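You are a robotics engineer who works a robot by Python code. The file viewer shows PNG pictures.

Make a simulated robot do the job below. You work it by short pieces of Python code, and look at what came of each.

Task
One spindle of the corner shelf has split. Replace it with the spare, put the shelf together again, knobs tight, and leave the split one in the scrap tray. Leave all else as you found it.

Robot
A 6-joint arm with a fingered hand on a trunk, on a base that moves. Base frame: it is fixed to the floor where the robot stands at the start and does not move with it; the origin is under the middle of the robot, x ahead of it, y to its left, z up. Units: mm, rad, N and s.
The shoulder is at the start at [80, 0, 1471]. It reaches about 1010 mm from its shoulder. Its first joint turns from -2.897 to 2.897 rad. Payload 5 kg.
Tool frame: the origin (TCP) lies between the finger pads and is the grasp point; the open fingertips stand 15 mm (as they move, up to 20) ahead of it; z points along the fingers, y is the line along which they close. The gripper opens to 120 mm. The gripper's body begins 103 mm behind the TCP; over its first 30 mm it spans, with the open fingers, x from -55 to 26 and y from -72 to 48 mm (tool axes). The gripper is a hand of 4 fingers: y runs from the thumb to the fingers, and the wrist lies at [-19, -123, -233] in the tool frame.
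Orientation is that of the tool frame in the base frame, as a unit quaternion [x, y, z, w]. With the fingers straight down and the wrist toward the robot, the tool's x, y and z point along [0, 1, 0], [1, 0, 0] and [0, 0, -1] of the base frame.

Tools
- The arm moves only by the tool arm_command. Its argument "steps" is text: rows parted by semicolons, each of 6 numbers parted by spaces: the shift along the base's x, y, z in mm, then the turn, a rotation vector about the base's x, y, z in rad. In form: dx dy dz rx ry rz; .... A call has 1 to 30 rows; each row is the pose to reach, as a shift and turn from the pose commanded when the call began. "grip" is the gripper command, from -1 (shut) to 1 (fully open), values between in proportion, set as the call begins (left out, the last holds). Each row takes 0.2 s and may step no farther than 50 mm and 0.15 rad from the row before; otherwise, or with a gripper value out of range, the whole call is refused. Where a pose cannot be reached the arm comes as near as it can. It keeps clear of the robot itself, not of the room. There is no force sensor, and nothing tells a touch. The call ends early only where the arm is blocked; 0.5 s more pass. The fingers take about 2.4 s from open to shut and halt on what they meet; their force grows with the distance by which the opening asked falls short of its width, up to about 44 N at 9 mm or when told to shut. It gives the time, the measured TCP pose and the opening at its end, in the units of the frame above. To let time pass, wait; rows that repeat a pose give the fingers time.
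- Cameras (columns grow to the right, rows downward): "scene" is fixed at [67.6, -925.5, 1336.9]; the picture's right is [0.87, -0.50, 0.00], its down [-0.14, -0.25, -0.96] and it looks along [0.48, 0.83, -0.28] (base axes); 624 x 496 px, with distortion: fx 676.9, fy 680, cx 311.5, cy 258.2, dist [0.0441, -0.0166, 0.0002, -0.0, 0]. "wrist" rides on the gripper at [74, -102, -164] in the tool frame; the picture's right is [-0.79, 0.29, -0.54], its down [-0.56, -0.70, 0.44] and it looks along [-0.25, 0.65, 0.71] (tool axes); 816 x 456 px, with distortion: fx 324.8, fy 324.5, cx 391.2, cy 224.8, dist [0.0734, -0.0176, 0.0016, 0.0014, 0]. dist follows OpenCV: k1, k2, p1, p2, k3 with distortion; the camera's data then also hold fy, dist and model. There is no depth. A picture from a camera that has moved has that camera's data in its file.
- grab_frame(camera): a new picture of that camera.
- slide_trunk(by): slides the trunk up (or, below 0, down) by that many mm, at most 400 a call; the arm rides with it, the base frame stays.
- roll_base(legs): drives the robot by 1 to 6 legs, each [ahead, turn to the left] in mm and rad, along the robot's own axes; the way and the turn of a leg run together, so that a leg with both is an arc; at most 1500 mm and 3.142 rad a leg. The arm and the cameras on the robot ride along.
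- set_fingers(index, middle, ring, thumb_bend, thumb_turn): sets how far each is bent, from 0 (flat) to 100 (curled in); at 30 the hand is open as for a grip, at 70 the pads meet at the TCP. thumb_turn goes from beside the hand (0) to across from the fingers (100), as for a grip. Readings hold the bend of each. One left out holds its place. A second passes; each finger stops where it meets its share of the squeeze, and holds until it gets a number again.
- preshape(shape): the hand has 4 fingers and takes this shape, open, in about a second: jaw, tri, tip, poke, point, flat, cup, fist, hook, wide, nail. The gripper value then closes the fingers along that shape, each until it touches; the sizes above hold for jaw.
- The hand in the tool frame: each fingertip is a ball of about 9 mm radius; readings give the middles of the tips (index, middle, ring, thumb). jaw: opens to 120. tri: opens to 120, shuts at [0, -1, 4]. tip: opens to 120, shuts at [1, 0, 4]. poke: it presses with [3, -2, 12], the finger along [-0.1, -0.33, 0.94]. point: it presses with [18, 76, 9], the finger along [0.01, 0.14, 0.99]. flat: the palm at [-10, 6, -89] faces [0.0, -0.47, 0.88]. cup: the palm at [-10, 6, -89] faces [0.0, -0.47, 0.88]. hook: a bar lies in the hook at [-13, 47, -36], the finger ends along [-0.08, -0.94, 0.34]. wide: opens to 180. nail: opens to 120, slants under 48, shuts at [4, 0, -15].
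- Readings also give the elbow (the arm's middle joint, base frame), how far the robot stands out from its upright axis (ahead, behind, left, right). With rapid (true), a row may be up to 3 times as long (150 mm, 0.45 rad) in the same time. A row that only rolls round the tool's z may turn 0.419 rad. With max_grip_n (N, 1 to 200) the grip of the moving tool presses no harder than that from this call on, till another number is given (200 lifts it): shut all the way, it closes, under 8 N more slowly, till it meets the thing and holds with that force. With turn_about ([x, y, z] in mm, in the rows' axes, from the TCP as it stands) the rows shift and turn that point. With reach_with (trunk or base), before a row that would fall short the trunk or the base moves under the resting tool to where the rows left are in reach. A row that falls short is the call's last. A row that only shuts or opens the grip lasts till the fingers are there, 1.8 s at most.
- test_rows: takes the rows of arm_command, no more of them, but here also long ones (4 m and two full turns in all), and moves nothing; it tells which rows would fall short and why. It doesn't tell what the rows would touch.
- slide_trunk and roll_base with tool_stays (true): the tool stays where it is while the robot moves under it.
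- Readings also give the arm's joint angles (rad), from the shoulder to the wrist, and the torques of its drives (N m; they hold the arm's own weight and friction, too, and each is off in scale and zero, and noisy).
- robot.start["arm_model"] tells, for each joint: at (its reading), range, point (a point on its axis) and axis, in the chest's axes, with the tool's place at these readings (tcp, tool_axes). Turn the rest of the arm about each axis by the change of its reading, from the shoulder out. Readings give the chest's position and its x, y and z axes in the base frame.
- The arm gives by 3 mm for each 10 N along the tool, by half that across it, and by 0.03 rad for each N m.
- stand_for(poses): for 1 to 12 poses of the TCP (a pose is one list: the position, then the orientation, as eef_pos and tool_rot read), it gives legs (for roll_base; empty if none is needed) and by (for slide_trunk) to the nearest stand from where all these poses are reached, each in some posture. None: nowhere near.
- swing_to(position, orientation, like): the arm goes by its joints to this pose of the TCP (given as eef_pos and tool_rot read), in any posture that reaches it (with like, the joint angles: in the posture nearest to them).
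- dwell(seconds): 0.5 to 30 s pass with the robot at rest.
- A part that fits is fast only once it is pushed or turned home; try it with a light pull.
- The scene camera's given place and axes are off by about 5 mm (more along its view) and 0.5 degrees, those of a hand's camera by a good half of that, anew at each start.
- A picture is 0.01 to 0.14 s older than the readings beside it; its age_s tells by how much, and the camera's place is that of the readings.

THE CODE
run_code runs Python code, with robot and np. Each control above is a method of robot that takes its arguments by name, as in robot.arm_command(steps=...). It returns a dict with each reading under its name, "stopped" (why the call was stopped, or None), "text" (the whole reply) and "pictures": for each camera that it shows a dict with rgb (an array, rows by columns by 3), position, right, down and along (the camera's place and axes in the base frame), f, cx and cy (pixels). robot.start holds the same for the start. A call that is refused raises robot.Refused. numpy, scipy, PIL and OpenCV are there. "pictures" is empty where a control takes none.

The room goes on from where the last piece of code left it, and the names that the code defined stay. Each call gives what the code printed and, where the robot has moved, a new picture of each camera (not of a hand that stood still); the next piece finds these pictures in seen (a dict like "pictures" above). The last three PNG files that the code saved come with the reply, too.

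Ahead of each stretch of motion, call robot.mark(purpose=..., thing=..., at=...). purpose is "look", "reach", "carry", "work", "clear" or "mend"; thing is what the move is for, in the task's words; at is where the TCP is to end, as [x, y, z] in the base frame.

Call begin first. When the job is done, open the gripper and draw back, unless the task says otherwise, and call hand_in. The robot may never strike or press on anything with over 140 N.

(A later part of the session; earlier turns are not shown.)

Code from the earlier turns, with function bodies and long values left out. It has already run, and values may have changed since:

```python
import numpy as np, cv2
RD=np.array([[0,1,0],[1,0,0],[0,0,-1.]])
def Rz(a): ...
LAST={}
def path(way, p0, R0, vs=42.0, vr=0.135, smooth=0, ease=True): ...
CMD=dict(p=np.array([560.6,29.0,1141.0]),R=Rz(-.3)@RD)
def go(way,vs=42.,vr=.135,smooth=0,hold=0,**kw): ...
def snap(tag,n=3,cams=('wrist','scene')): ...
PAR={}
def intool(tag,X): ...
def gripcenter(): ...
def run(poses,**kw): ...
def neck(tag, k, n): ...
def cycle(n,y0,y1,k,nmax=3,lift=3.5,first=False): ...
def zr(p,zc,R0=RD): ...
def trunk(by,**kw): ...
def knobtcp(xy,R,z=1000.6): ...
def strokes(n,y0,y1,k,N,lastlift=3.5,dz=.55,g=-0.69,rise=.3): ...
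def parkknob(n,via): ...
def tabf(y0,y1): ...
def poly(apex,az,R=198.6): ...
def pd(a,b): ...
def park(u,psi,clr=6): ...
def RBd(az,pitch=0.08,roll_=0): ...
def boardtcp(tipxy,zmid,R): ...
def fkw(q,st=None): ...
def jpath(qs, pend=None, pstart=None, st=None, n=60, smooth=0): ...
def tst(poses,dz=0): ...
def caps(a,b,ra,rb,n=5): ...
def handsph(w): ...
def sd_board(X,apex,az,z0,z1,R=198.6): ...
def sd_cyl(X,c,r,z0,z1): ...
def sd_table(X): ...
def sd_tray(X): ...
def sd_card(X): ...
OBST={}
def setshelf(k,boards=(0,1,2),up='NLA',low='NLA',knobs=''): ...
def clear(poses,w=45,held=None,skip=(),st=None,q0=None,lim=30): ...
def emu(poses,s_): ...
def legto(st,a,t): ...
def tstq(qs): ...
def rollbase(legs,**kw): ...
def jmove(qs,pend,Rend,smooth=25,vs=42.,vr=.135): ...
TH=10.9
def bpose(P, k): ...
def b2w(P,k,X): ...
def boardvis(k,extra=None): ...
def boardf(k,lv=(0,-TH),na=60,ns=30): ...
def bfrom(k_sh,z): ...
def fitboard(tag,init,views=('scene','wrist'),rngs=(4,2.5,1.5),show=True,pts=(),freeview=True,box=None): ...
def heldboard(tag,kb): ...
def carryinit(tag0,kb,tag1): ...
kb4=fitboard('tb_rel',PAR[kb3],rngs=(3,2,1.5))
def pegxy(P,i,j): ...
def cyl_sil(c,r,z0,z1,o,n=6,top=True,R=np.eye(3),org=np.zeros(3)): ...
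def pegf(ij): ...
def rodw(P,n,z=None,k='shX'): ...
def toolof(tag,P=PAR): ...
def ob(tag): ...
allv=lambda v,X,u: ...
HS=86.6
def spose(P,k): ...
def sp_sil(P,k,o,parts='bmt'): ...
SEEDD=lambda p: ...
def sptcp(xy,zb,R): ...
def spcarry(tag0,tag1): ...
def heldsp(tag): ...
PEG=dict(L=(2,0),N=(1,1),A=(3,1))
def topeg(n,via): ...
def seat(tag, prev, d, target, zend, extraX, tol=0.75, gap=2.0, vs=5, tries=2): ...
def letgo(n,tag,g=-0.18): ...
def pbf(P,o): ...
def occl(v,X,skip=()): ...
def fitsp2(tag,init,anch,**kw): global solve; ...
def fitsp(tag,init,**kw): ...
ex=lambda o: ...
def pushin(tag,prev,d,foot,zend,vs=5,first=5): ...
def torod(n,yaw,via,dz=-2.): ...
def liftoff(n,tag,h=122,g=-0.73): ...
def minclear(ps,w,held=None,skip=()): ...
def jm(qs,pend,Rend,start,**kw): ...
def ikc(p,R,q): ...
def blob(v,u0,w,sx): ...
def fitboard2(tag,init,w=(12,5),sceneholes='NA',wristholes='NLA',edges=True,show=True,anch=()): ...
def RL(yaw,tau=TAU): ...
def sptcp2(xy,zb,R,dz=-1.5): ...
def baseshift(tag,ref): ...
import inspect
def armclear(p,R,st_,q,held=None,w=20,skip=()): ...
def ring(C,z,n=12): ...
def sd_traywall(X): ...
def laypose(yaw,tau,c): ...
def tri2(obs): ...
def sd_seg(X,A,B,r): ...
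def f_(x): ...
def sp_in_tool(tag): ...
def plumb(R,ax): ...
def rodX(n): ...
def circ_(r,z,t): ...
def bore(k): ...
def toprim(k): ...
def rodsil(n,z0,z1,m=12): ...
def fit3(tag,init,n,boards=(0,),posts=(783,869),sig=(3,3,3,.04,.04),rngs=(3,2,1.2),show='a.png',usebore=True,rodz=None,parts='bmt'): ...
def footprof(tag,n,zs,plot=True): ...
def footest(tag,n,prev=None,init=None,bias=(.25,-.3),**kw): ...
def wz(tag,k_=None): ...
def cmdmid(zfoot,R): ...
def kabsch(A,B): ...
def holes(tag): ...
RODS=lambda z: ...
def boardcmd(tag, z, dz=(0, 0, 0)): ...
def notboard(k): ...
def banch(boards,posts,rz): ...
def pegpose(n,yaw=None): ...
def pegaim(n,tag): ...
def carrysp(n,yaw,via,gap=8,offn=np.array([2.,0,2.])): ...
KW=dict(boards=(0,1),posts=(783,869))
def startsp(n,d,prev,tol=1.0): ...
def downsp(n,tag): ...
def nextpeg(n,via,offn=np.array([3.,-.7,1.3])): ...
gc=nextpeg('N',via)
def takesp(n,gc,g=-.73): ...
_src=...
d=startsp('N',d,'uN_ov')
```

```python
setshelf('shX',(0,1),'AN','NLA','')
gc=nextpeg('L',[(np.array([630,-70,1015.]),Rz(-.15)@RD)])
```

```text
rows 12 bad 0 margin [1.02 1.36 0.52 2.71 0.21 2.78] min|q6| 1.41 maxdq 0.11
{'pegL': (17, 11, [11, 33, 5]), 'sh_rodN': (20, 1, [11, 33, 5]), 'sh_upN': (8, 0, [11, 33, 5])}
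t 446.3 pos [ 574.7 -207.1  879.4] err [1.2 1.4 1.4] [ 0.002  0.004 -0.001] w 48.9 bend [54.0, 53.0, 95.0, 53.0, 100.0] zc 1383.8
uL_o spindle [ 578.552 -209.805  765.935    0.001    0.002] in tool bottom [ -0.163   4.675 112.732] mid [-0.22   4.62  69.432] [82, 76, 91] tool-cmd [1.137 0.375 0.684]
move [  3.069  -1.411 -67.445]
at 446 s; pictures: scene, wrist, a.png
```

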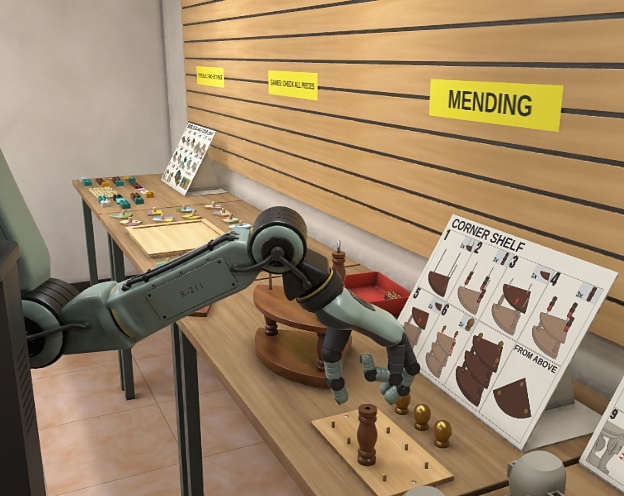

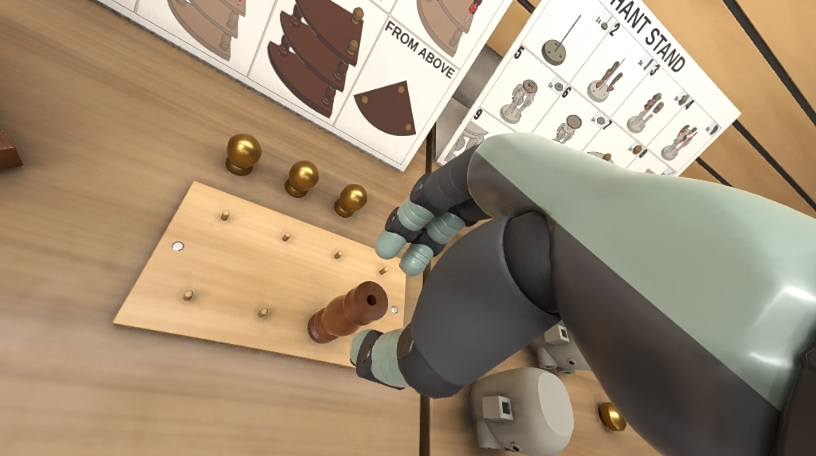

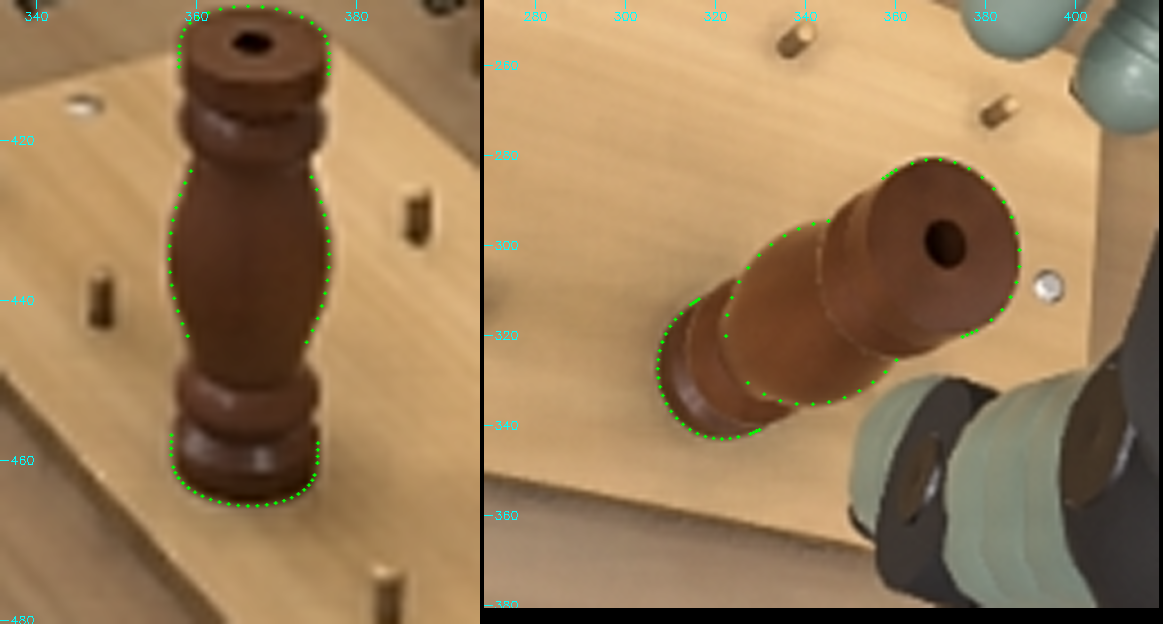

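```python
takesp('L',gc+[-.7,0,-.6])
d=carrysp('L',0.1,[(np.array([598,-60,1025.]),Rz(-.2)@RD),(np.array([625,80,1062.]),Rz(-.05)@RD)],offn=np.array([3.,.3,2.5]))
```

```text
t 447.6 pos [ 576.9 -210.4  811.7] err [ 2.2 -0.9  1.7] [ 0.002  0.004 -0.001] w 48.9 bend [54.0, 53.0, 95.0, 53.0, 100.0] zc 1383.8
t 449.1 pos [ 576.2 -210.6  813. ] err [ 1.5 -1.1  3. ] [-0.001  0.002 -0.001] w 16.4 bend [62.0, 70.0, 98.0, 64.0, 100.0] zc 1383.9
[ 4.926  2.224 18.863] [[12.5, 19.5, 4.1], [-12.6, 9.2, 1.8], [-33.1, -7.9, -71.3], [-2.4, -15.7, 1.6]]
uL_g spindle [ 578.129 -209.244  767.12    -0.089   -0.008] in tool bottom [ 2.216  0.884 45.098] mid [ 5.6   -0.833  1.965] [30, 47, 90] tool-cmd [ 1.891 -1.437  2.271]
Traceback (most recent call last):
  File "code146", line 1, in <module>
    takesp('L',gc+[-.7,0,-.6])
    ~~~~~~^^^^^^^^^^^^^^^^^^^^
  File "code142", line 3, in takesp
    k_=fitsp('u%s_g'%n,PAR['sp_u%s_o'%n],show=None);assert 17.5<c[2]<22 and np.abs(PAR[k_][3:]).max()<.07
                                                           ^^^^^^^^^^^^^^^^^^^^^^^^^^^^^^^^^^^^^^^^^^^^^^
AssertionError
at 449 s; pictures: scene, wrist
```

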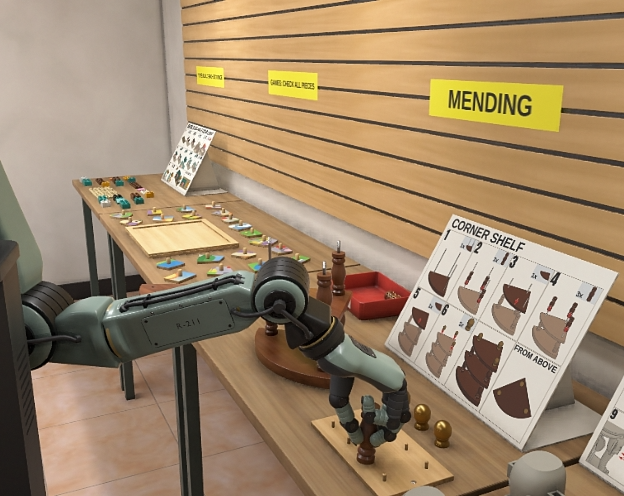

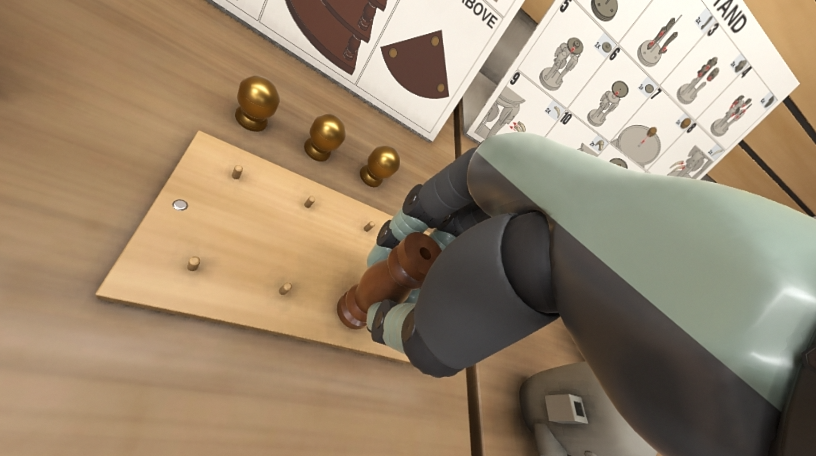

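```python
robot.mark(purpose='mend',thing='upper spindle',at=CMD['p'].round().tolist())
run([(CMD['p'],CMD['R'])],grip=-.36);snap('uL_o2',n=4)
kk=fitsp('uL_o2',np.r_[pegxy(PAR,*PEG['L']),766,0,0],sig=(1,1,.4,.02,.02));print(LAST['fingertips'])
for t in ('uA_g','uN_g','uL_g','spr_g','sA_g','sN_g','sL_g'):
    n=t[1];c={'uA_g':PAR['sp_uA_o'],'uN_g':PAR['sp_uN_o'],'uL_g':PAR['sp_uL_o'],'spr_g':PAR['sp_spr_o'],'sA_g':PAR['sp_sA_o'],'sN_g':PAR['sp_sN_o'],'sL_g':PAR['sp_sL_o']}[t];print(t,intool(t,c[:3]+[0,0,HS/2]))
```

```text
t 450.6 pos [ 577.7 -210.8  811.9] err [ 3.  -1.3  1.9] [-0.001  0.002 -0.001] w 38.9 bend [57.0, 58.0, 95.0, 57.0, 100.0] zc 1383.8
uL_o2 spindle [ 577.655 -209.4    765.825   -0.       0.005] in tool bottom [ 1.568  0.534 45.357] mid [1.581 0.675 2.057] [62, 57, 81] tool-cmd [ 1.928 -1.153  1.23 ]
[[12.4, 29.4, 5.7], [-11.7, 27.5, 3.6], [-32.6, -8.7, -66.1], [-0.3, -28.9, 3.0]]
uA_g [-0.137  1.6    1.867]
uN_g [1.207 3.556 2.809]
uL_g [1.712 1.417 2.983]
spr_g [0.069 0.989 2.447]
sA_g [-0.215  1.913  1.656]
sN_g [-0.122  1.567  4.48 ]
sL_g [0.204 1.793 4.541]
at 451 s; pictures: scene, wrist, a.png
```

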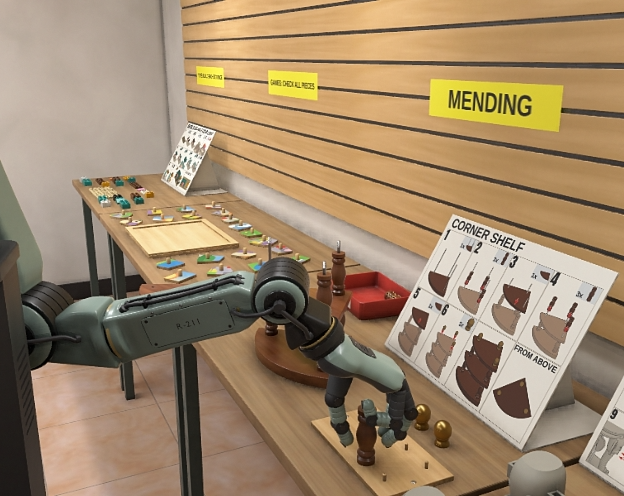

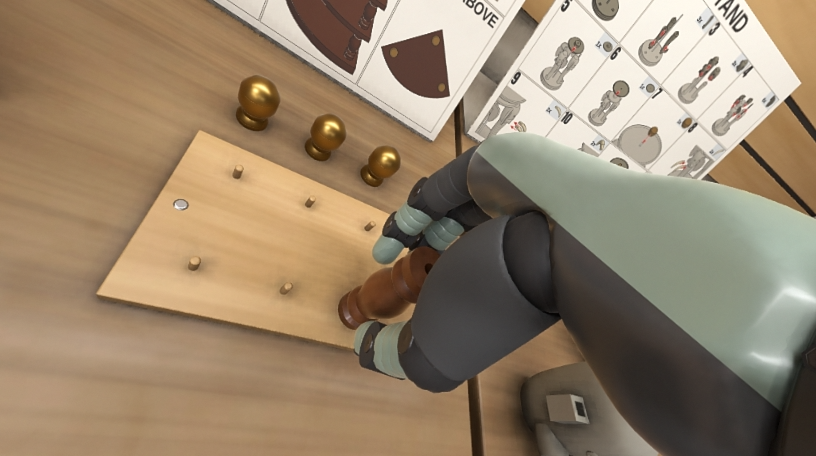

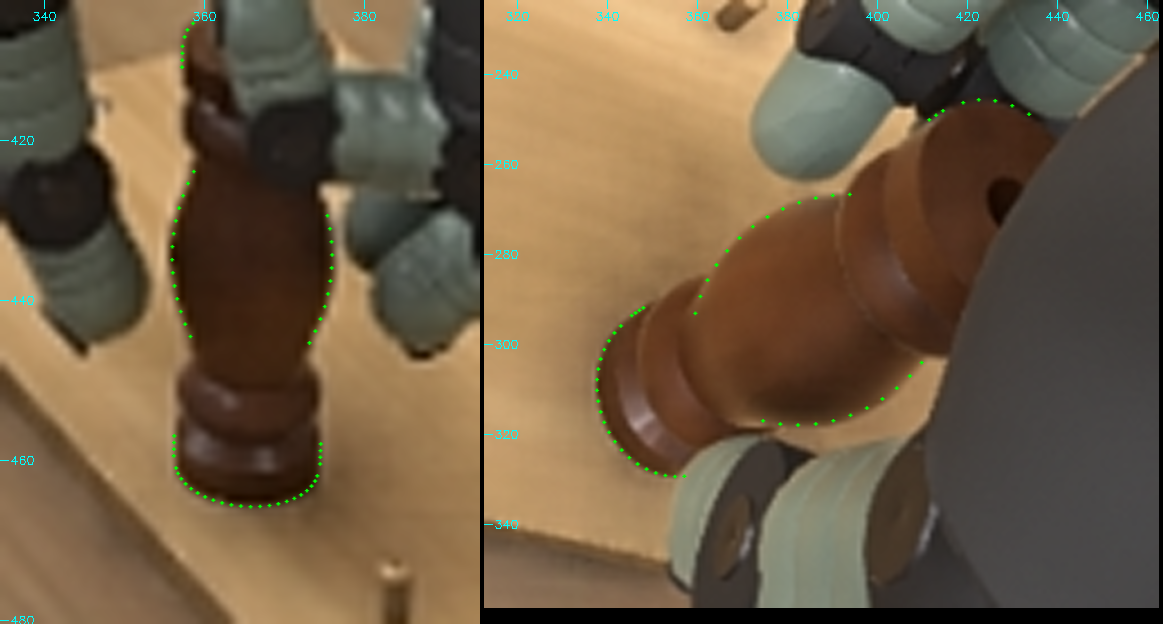

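```python
run([(CMD['p']+CMD['R']@[1.8,-1.0,0],CMD['R'])]);snap('uL_o3',n=3)
kk=fitsp('uL_o3',PAR['sp_uL_o2'],sig=(.3,.3,.3,.005,.005),show=None);m=intool('uL_o3',PAR[kk][:3]+[0,0,HS/2]);print(m)
assert -1.8<m[0]<.6
run([(CMD['p'],CMD['R'])],grip=-.73);snap('uL_g2',n=2);c=gripcenter();print(c,LAST['fingertips'])
kk=fitsp('uL_g2',PAR['sp_uL_o3'])
```

```text
t 451.2 pos [ 576.6 -207.5  812. ] err [ 2.2 -0.   2. ] [-0.001  0.002 -0.001] w 39.0 bend [57.0, 58.0, 95.0, 56.0, 100.0] zc 1383.8
uL_o3 spindle [ 577.671 -209.375  765.792   -0.001    0.005] in tool bottom [-0.491  1.022 45.245] mid [-0.459  1.184  1.945] [57, 59, 79] tool-cmd [ 2.487 -1.062  1.082]
[-0.548  1.006  1.945]
t 452.5 pos [ 576.6 -207.6  811.7] err [ 2.2 -0.1  1.7] [-0.001  0.002 -0.001] w 18.8 bend [64.0, 65.0, 98.0, 63.0, 100.0] zc 1383.8
[-0.785  2.231 19.746] [[11.1, 18.0, 4.5], [-12.4, 18.2, 4.0], [-32.9, -7.6, -70.5], [0.0, -18.0, 2.1]]
uL_g2 spindle [ 577.866 -209.622  766.444    0.007    0.035] in tool bottom [-0.66   1.311 44.484] mid [-0.473  2.817  1.211] [37, 45, 88] tool-cmd [ 2.489 -1.052  0.973]
at 453 s; pictures: scene, wrist, a.png
```

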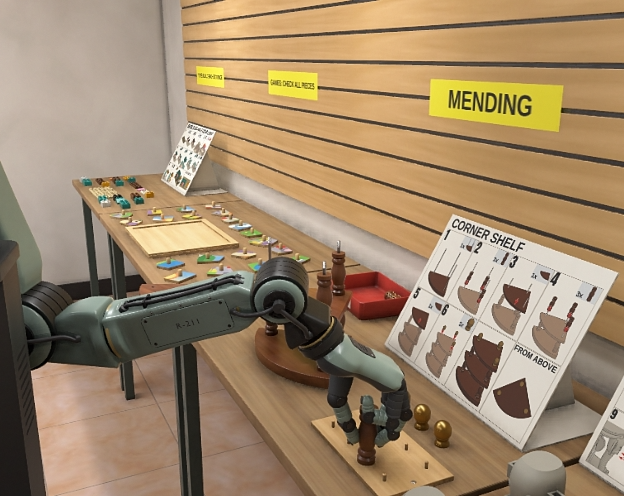

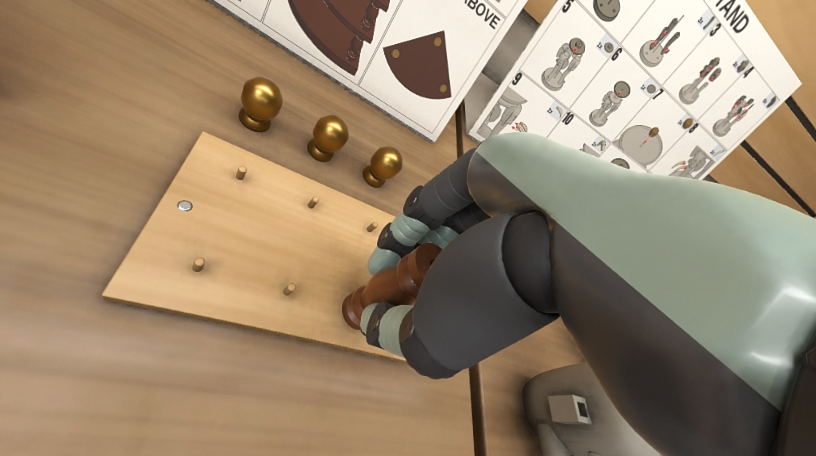

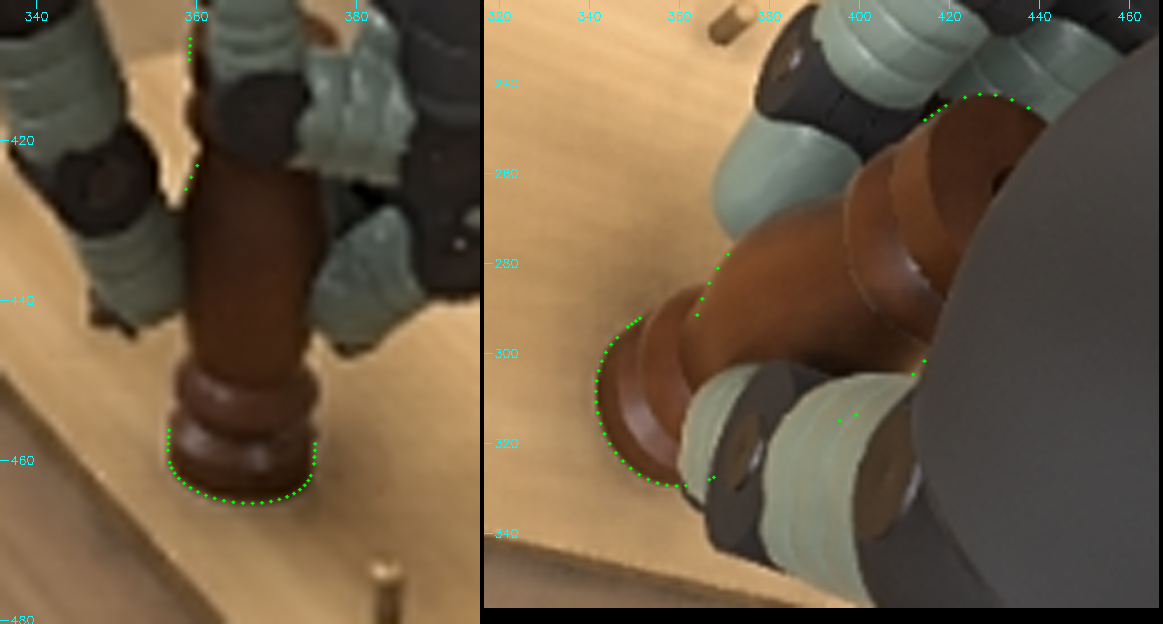

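```python
del OBST['pegL']
d=carrysp('L',0.1,[(np.array([598,-60,1025.]),Rz(-.2)@RD),(np.array([625,80,1062.]),Rz(-.05)@RD)],offn=np.array([3.,.3,2.5]))
```

```text
rows 18 bad 0 margin [1.02 1.32 0.39 2.71 0.08 2.75] min|q6| 1.24 maxdq 0.11
{'table': (10, 0, [0, 1, 32]), 'sh_rodN': (38, 11, [0, 1, 32]), 'sh_rodL': (5, 17, [0, 1, 32])}
t 456.5 pos [ 656.1  248.5 1042.4] err [3.2 0.5 2.1] [-0.003  0.003 -0.002] w 19.3 bend [65.0, 65.0, 100.0, 63.0, 100.0] zc 1383.8
[-0.53   1.233 19.236] [[11.3, 16.4, 4.1], [-12.1, 16.6, 4.0], [-32.6, -5.4, -78.5], [-0.2, -18.5, 3.1]]
uL_ov spindle [657.067 247.227 997.75   -0.013   0.021] in tool foot [-1.587  1.348 44.805] [38, 39, 3, 4, 31, 19] v [-0.408  0.279  0.558 -0.001  0.003 -0.001] tool-cmd [2.969 0.862 2.259]
lateral direct 0.69 fit 0.68 depth -0.93 -> move [-0.018  0.711 -8.45 ]
at 457 s; pictures: scene, wrist, a.png
```

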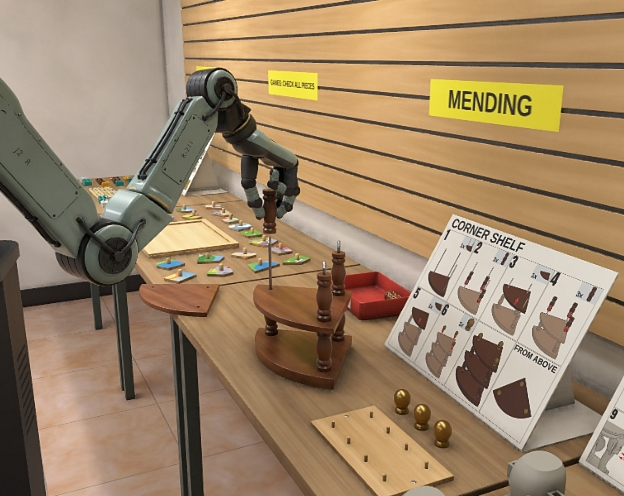

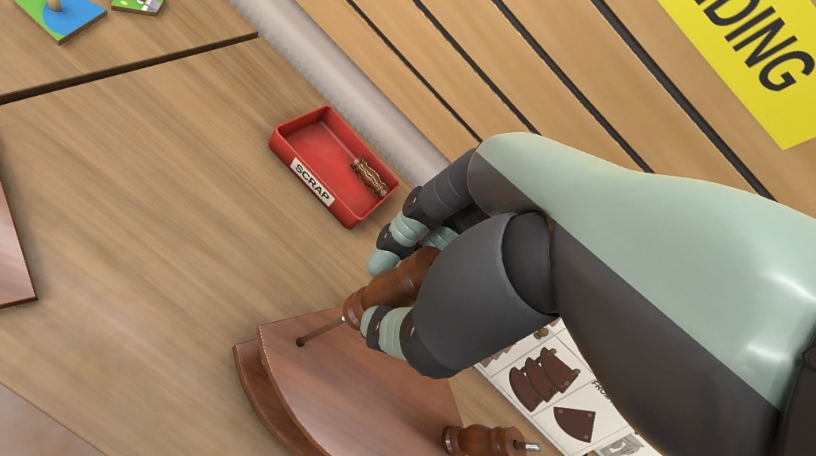

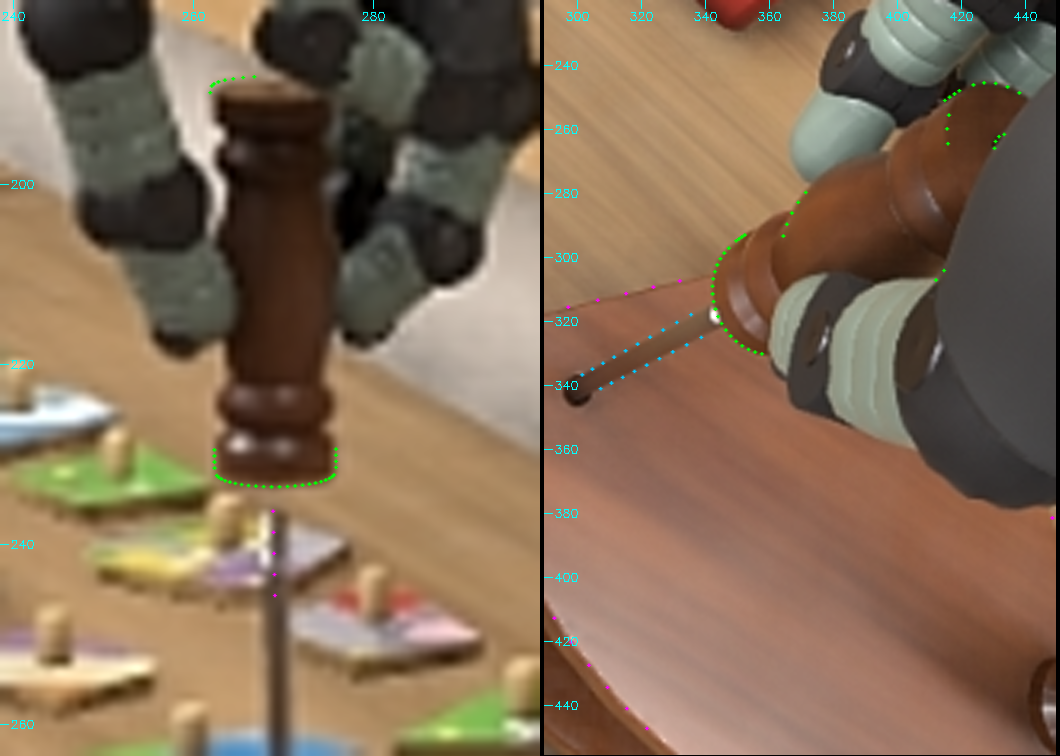

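```python
d=startsp('L',d,'uL_ov')
b1=sp_in_tool('uL_i0')[0];b0=sp_in_tool('uL_ov')[0]
assert d[2]>3 and abs(b1[2]-b0[2])<1.5
kk=downsp('L','uL_i0')
```

```text
uL_c0 spindle [657.183 246.83  991.52   -0.008   0.021] in tool foot [-1.659  1.401 45.197] [38, 39, 3, 4, 32, 17] v [ 0.081  0.526  0.642  0.     0.002 -0.001] tool-cmd [ 2.872 -0.248  2.67 ]
lateral direct 0.99 fit 0.97 depth -1.23 -> move [-0.099  1.314 -2.22 ]
uL_c1 spindle [656.747 247.624 990.67   -0.009   0.02 ] in tool foot [-1.707  1.495 45.298] [39, 39, 3, 4, 31, 18] v [-0.216 -0.383 -0.071 -0.     0.002 -0.001] tool-cmd [ 2.434 -0.601  1.942]
lateral direct 0.42 fit 0.22 depth -0.72 -> move [ 0.236  0.571 -1.37 ]
uL_i0 spindle [657.429 248.498 985.651  -0.008   0.021] in tool foot [-1.611  1.353 45.004] [37, 39, 3, 4, 31, 16] v [-0.394  0.136  0.048 -0.     0.002 -0.   ] tool-cmd [ 3.215 -0.129  2.502]
lateral direct 0.49 fit 0.44 depth 0.37 -> move [-0.361 -0.346  3.649]
[[11.3, 16.4, 4.1], [-12.1, 16.6, 4.0], [-32.6, -5.4, -78.5], [-0.2, -18.5, 3.1]]
t 460.9 pos [655.  249.5 924.5] err [3.3 0.  2.8] [ 0.    -0.004 -0.001] w 19.3 bend [65.0, 65.0, 100.0, 63.0, 100.0] zc 1383.9
[[11.3, 16.4, 4.1], [-12.1, 16.6, 4.0], [-32.6, -5.4, -78.5], [-0.2, -18.5, 3.1]] [[-0.4, -0.1], [0.1, -0.1], [-2.9, -0.9], [0.0, 0.0], [12.2, -36.2]]
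uL_dn spindle [656.789 247.917 879.278  -0.004   0.   ] in tool foot [-1.746  1.214 45.069] [38, 36, 4, 26, 0] v [-0.183  0.172  0.287  0.002  0.001 -0.   ] tool-cmd [ 2.758 -0.307  2.632]
at 461 s; pictures: scene, wrist, a.png
```

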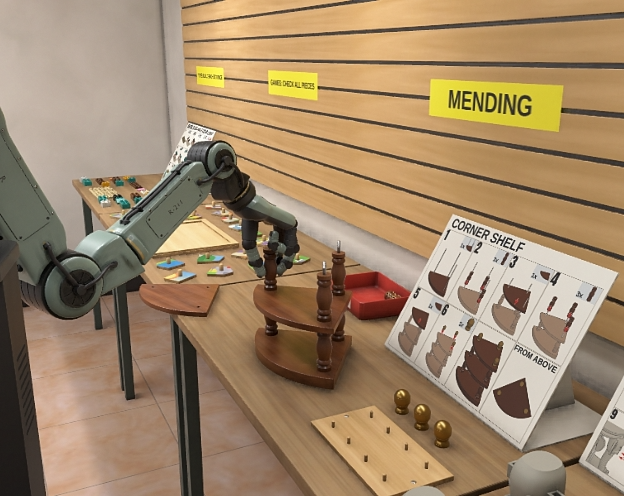

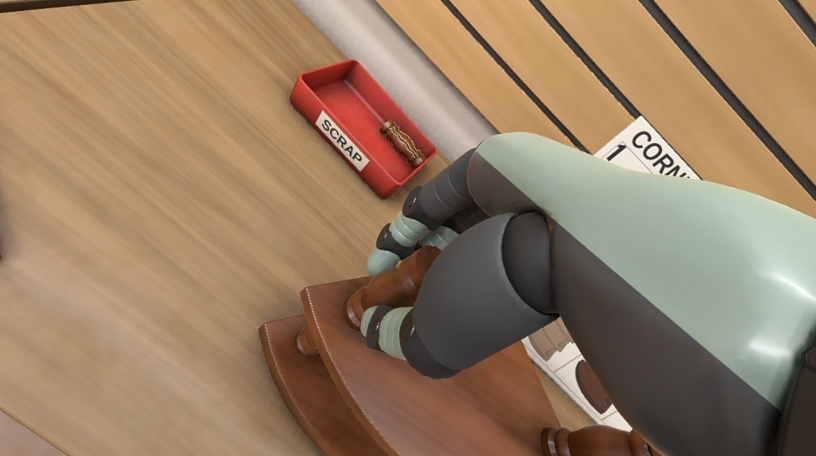

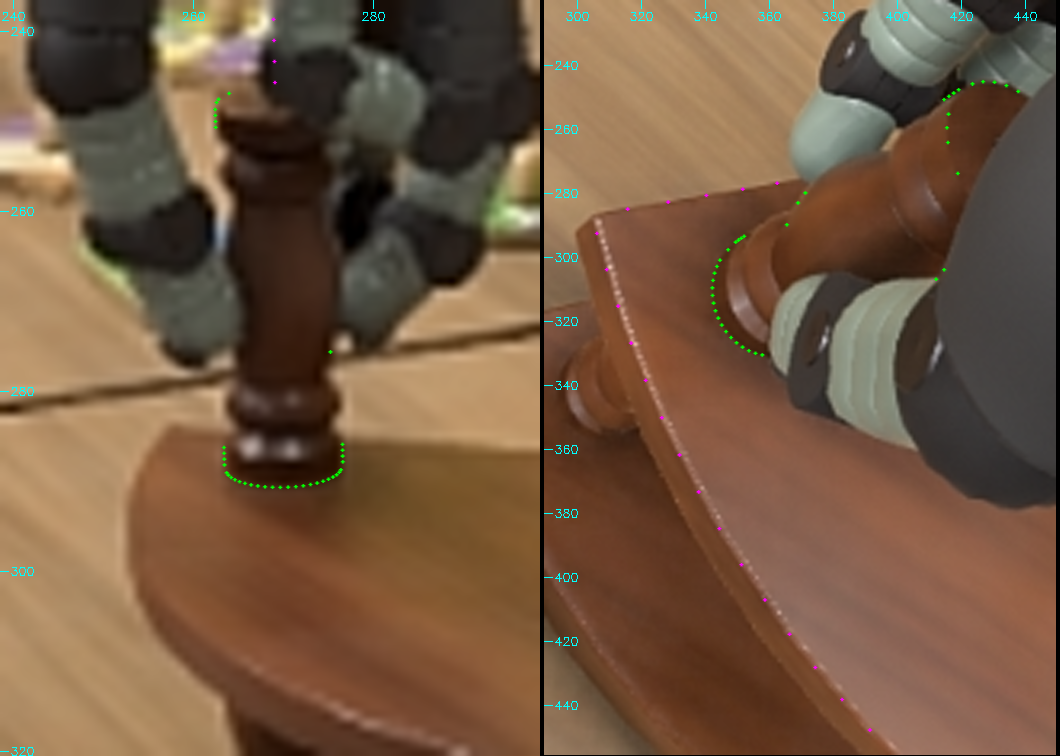

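```python
setshelf('shX',(0,1),'NLA','NLA','')
azT=PAR[kb4][3]-np.pi;RTb=RBd(azT,.08,0);tipT=b2w(PAR,kb4,[199.1-27,0,0])[:2];gT=boardtcp(tipT,PAR[kb4][2]-TH/2-2.3,RTb);hzT=np.array([np.cos(azT),np.sin(azT),0]);preT=gT-52*hzT;print(gT,preT)
q0=np.array(LAST['joint angles']);pu=CMD['p']+[0,0,92];qa=ikc(pu,CMD['R'],q0);qt=np.array(ob('tb_rel')['r']['joint angles'])
qe=ikc(preT,RTb,qt);qe2=ikc(preT-18*hzT+[0,0,10],RTb,qe);print(qa,qe)
psU=path([(pu,CMD['R'])],CMD['p'],CMD['R'],vs=32)[:-1]
for via,fr in [(np.array([490,500,880.]),.7),(np.array([480,510,860.]),.75)]:
    qq=qa*(1-fr)+qe*fr;print(fkw(qq,None)[0]);qv=ikc(via,fkw(qq,None)[1],qq)
    psB=jm([qa,qv,qe2,qe],preT-[2.5,0,1],RTb,(pu,CMD['R']));clear(psU+psB,46,lim=45);print(tst(psU+psB));print(np.array([p for p,R in psB])[::2].round().tolist())
```

```text
[529.446 587.189 761.478] [478.97  574.693 761.478]
[ 0.912  0.42   0.     1.948 -0.139 -1.715  0.165] [-0.013  0.391  0.     0.817 -1.125 -0.917 -1.527]
[590.793 448.789 826.826]
rows 29 bad 0 margin [1.95 1.47 0.63 1.74 0.3  1.45] min|q6| 0.92 maxdq 0.09
{'topb': (17, 25, [-11, 32, 5]), 'sh_b1': (44, 0, [0, -32, 3]), 'sh_rodL': (17, 1, [-11, 32, 5]), 'sh_upL': (5, 1, [-11, 32, 5])}
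every row is in reach
[[649.0, 259.0, 1006.0], [635.0, 295.0, 976.0], [619.0, 328.0, 951.0], [601.0, 358.0, 930.0], [582.0, 387.0, 914.0], [562.0, 415.0, 901.0], [542.0, 441.0, 890.0], [524.0, 467.0, 879.0], [508.0, 492.0, 868.0], [495.0, 515.0, 854.0], [488.0, 534.0, 832.0], [478.0, 552.0, 804.0], [466.0, 570.0, 772.0]]
[578.106 468.969 817.61 ]
rows 29 bad 0 margin [1.95 1.47 0.63 1.74 0.3  1.45] min|q6| 0.92 maxdq 0.1
{'topb': (21, 25, [-11, 32, 5]), 'sh_b1': (44, 0, [0, -32, 3]), 'sh_rodL': (17, 1, [-11, 32, 5]), 'sh_upL': (5, 1, [-11, 32, 5])}
every row is in reach
[[649.0, 259.0, 1005.0], [636.0, 294.0, 974.0], [621.0, 325.0, 947.0], [604.0, 354.0, 924.0], [585.0, 382.0, 906.0], [566.0, 409.0, 891.0], [546.0, 435.0, 879.0], [527.0, 461.0, 869.0], [509.0, 487.0, 858.0], [492.0, 512.0, 846.0], [481.0, 534.0, 829.0], [475.0, 552.0, 803.0], [466.0, 570.0, 772.0]]
at 461 s; pictures: scene, wrist
```

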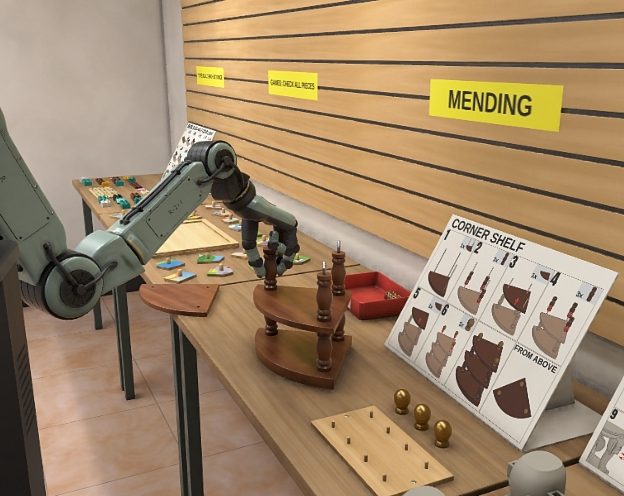

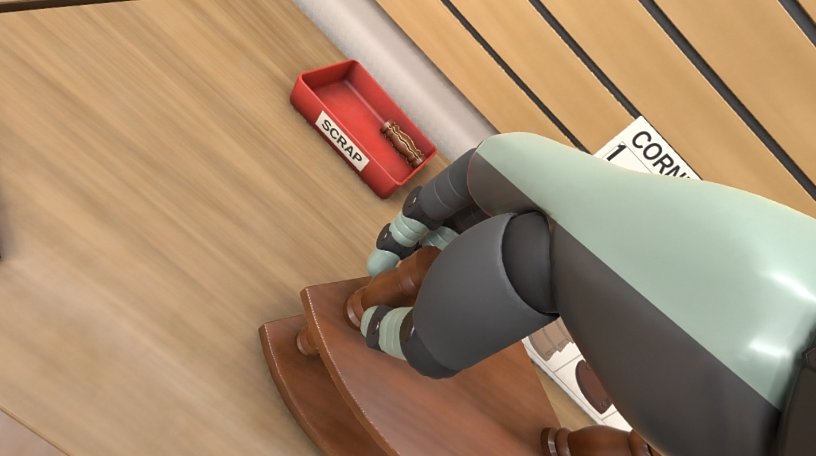

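```python
robot.mark(purpose='clear',thing='upper spindle',at=pu.round().tolist())
run([(CMD['p'],CMD['R'])],grip=-.18,quiet=True)
robot.mark(purpose='reach',thing='top board',at=gT.round().tolist())
psU=path([(pu,CMD['R'])],CMD['p'],CMD['R'],vs=32)
run(psU+psB);snap('tb2_pre',n=4)
kb=fitboard2('tb2_pre',PAR[kb4],wristholes='NA',sceneholes='NLA',w=(6,3))
```

```text
t 469.0 pos [477.3 576.1 762. ] err [0.8 1.4 1.5] [ 0.005  0.001 -0.001] w 50.5 bend [53.0, 54.0, 95.0, 52.0, 100.0] zc 1383.8
tb2_pre board [585.294 601.862 769.72    3.381  -0.002   0.002] view [-0.241 -0.332 -0.892] tool-cmd [ 1.092  1.898 -0.23 ]
  holes(bottom) {'A': [667.5, 622.0, 759.0], 'N': [594.6, 502.1, 758.6], 'L': [547.6, 694.8, 759.0]}
  in tool {'A': [1.5, 16.6, 194.6], 'N': [100.5, 8.6, 95.4], 'L': [-97.9, 9.3, 95.9]} res [[-0.2, -0.3], [-0.1, 0.2], [0.1, 0.3], [0.2, 0.1], [0.4, -0.3]]
at 469 s; pictures: scene, wrist, a.png
```

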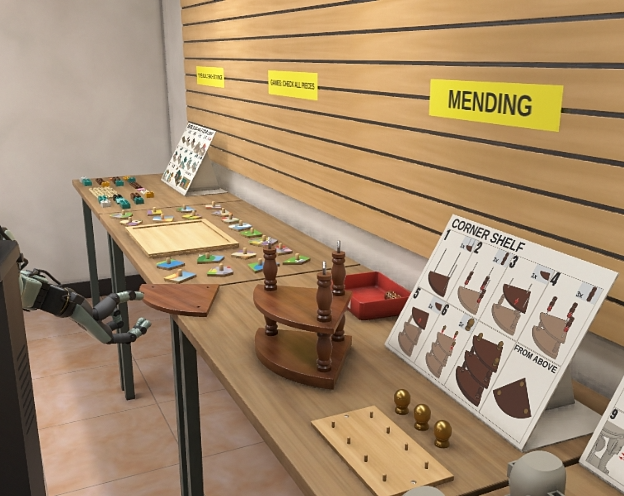

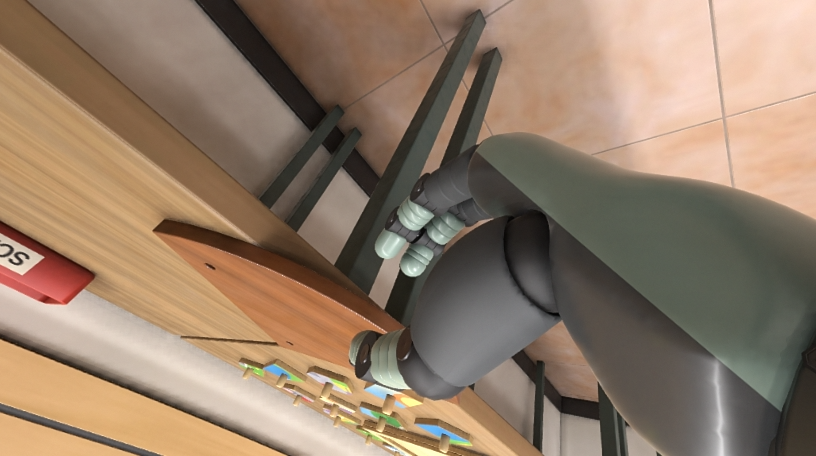

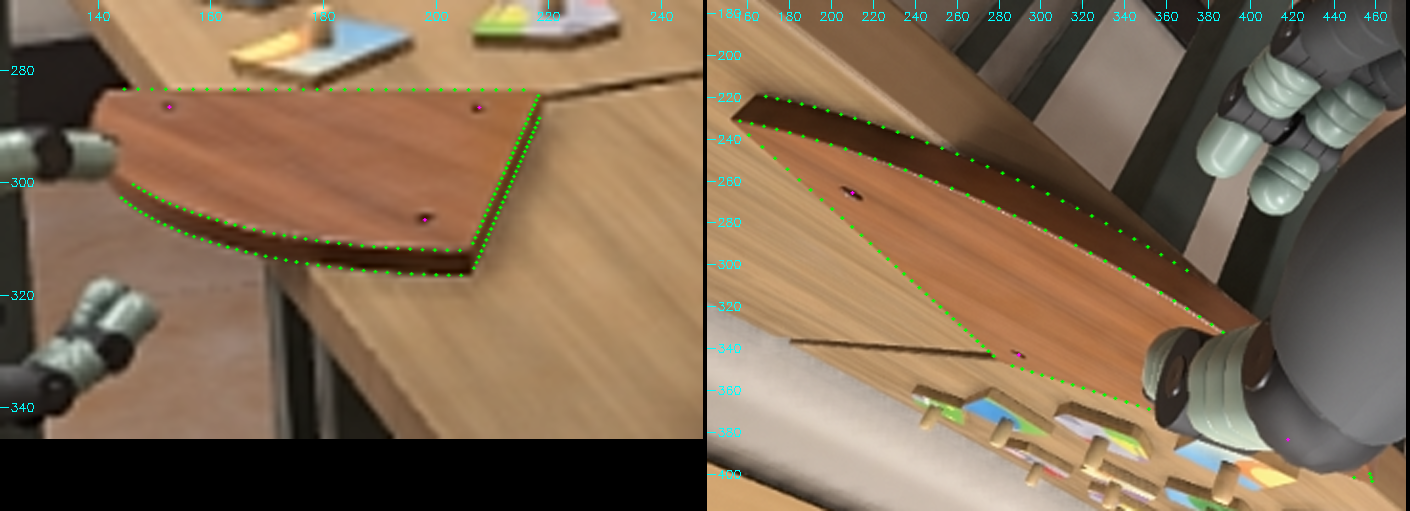

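```python
off=toolof('tb2_pre')[0]-CMD['p'];gT2=boardtcp(b2w(PAR,'b_tb2_pre',[199.1-27,0,0])[:2],PAR['b_tb2_pre'][2]-TH/2-2.3,RTb);g=gT2-off;print(g-CMD['p'])
go([(g,RTb)],vs=20)
run([(CMD['p'],CMD['R'])],grip=-.97);snap('tb2_grip');print(LAST['fingertips'])
del OBST['topb']
robot.mark(purpose='carry',thing='top board',at=[617,148,969])
go([(CMD['p']+[0,0,35],CMD['R'])],vs=12);snap('tb2_l1',n=4);print(LAST['fingertips'])
kb=fitboard2('tb2_l1',carryinit('tb2_grip','b_tb2_pre','tb2_l1'),wristholes='NL',sceneholes='NA')
```

```text
[51.851 11.601  0.664]
t 470.2 pos [530.3 586.  762.2] err [ 2.  -0.3  1.1] [0.009 0.003 0.004] w 50.5 bend [53.0, 54.0, 95.0, 52.0, 100.0] zc 1383.8
t 472.7 pos [530.5 585.8 762. ] err [ 2.2 -0.5  0.9] [ 0.007  0.005 -0.003] w 21.1 bend [55.0, 69.0, 96.0, 65.0, 100.0] zc 1383.8
[[10.6, 32.2, 5.0], [-11.9, 11.2, 4.1], [-32.9, -8.0, -67.2], [-0.1, -15.4, 2.8]]
t 474.0 pos [531.4 587.7 793. ] err [ 3.1  1.4 -3.1] [ 0.003  0.035 -0.001] w 30.9 bend [39.0, 64.0, 100.0, 66.0, 100.0] zc 1383.8
[[12.5, 56.6, 3.7], [-11.0, 16.9, 6.1], [-32.9, -5.7, -76.6], [3.2, -3.9, -1.9]]
no hole wrist N 0.030615248079148352
no hole wrist L 0.015525393801772775
no hole scene N 0.010827374134730398
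no hole scene A 0.007968331489927236
tb2_l1 board [584.574 601.94  798.407   3.409  -0.014  -0.029] view [-0.483  0.178 -0.045] tool-cmd [ 1.812  1.414 -3.826]
  holes(bottom) {'A': [665.8, 624.4, 785.0], 'N': [596.3, 502.5, 786.5], 'L': [543.9, 693.8, 789.4]}
  in tool {'A': [-3.1, 13.7, 140.0], 'N': [98.6, 6.8, 43.6], 'L': [-99.7, 5.8, 38.5]} res []
at 474 s; pictures: scene, wrist, a.png
```

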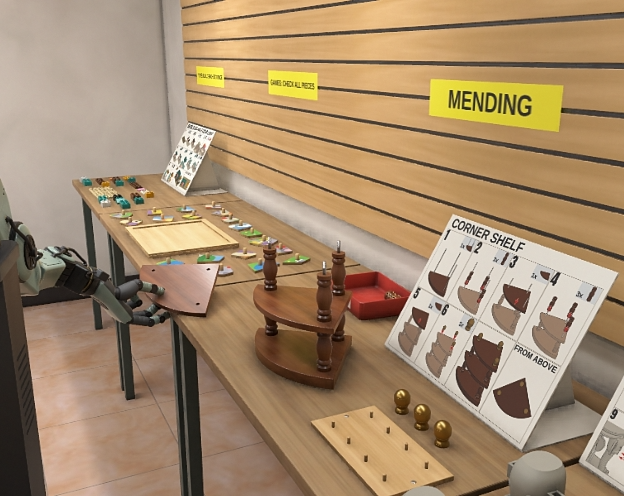

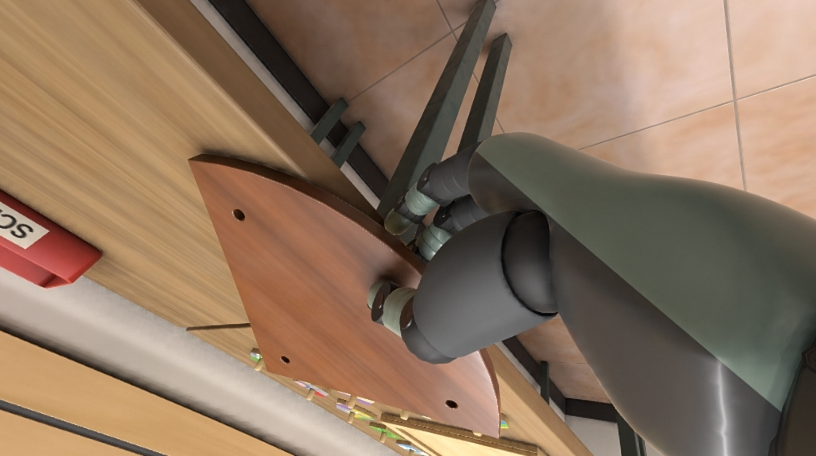

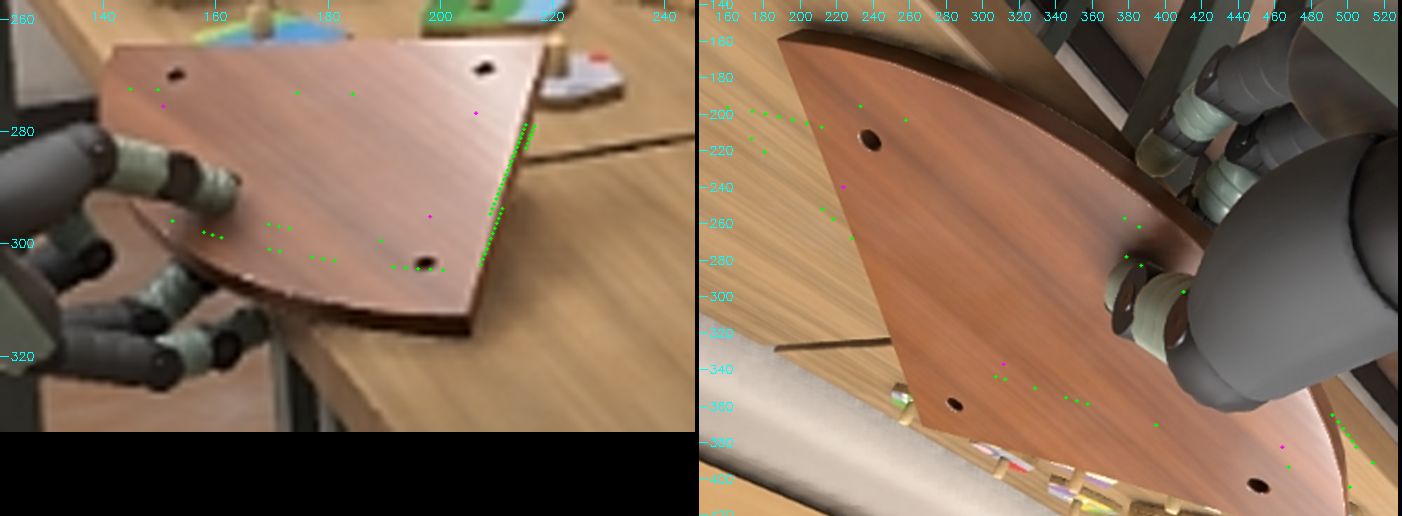

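```python
robot.mark(purpose='mend',thing='top board',at=(CMD['p']+[0,0,-35]).round().tolist())
go([(CMD['p']+[0,0,-35],CMD['R'])],vs=6);snap('tb2_dn',n=4);print(LAST['fingertips'],LAST['joint torques'],ob('tb2_l1')['r']['joint torques'],ob('tb2_grip')['r']['joint torques'])
kb=fitboard2('tb2_dn',PAR['b_tb2_pre'],wristholes='NL',sceneholes='NLA',w=(14,5))
```

```text
t 475.7 pos [530.4 587.2 766.2] err [2.1 0.9 5.1] [-0.     0.016 -0.005] w 20.6 bend [52.0, 61.0, 100.0, 67.0, 100.0] zc 1383.7
[[13.3, 35.0, 4.8], [-10.1, 20.0, 7.2], [-32.7, -5.2, -76.2], [0.4, -3.6, -0.6]] [1.2, 44.46, 0.08, 12.43, -4.24, 0.72, -0.43] [0.51, 56.78, -0.05, 20.65, -8.3, 0.96, -0.76] [-0.38, 29.89, -1.03, 6.8, -1.15, 0.1, -0.08]
no hole scene N 0.06204742964022007
tb2_dn board [587.894 602.296 774.041   3.41    0.077  -0.019] view [ 0.268 -0.08   0.064] tool-cmd [1.453 1.399 4.615]
  holes(bottom) {'A': [669.5, 623.8, 761.6], 'N': [600.1, 502.2, 771.0], 'L': [547.5, 692.9, 755.8]}
  in tool {'A': [-2.2, 13.3, 143.7], 'N': [99.6, -2.6, 48.5], 'L': [-98.0, 12.9, 41.2]} res [[0.0, -0.1], [0.0, -0.0], [-0.0, 0.1], [-3.7, 0.0]]
at 476 s; pictures: scene, wrist, a.png
```

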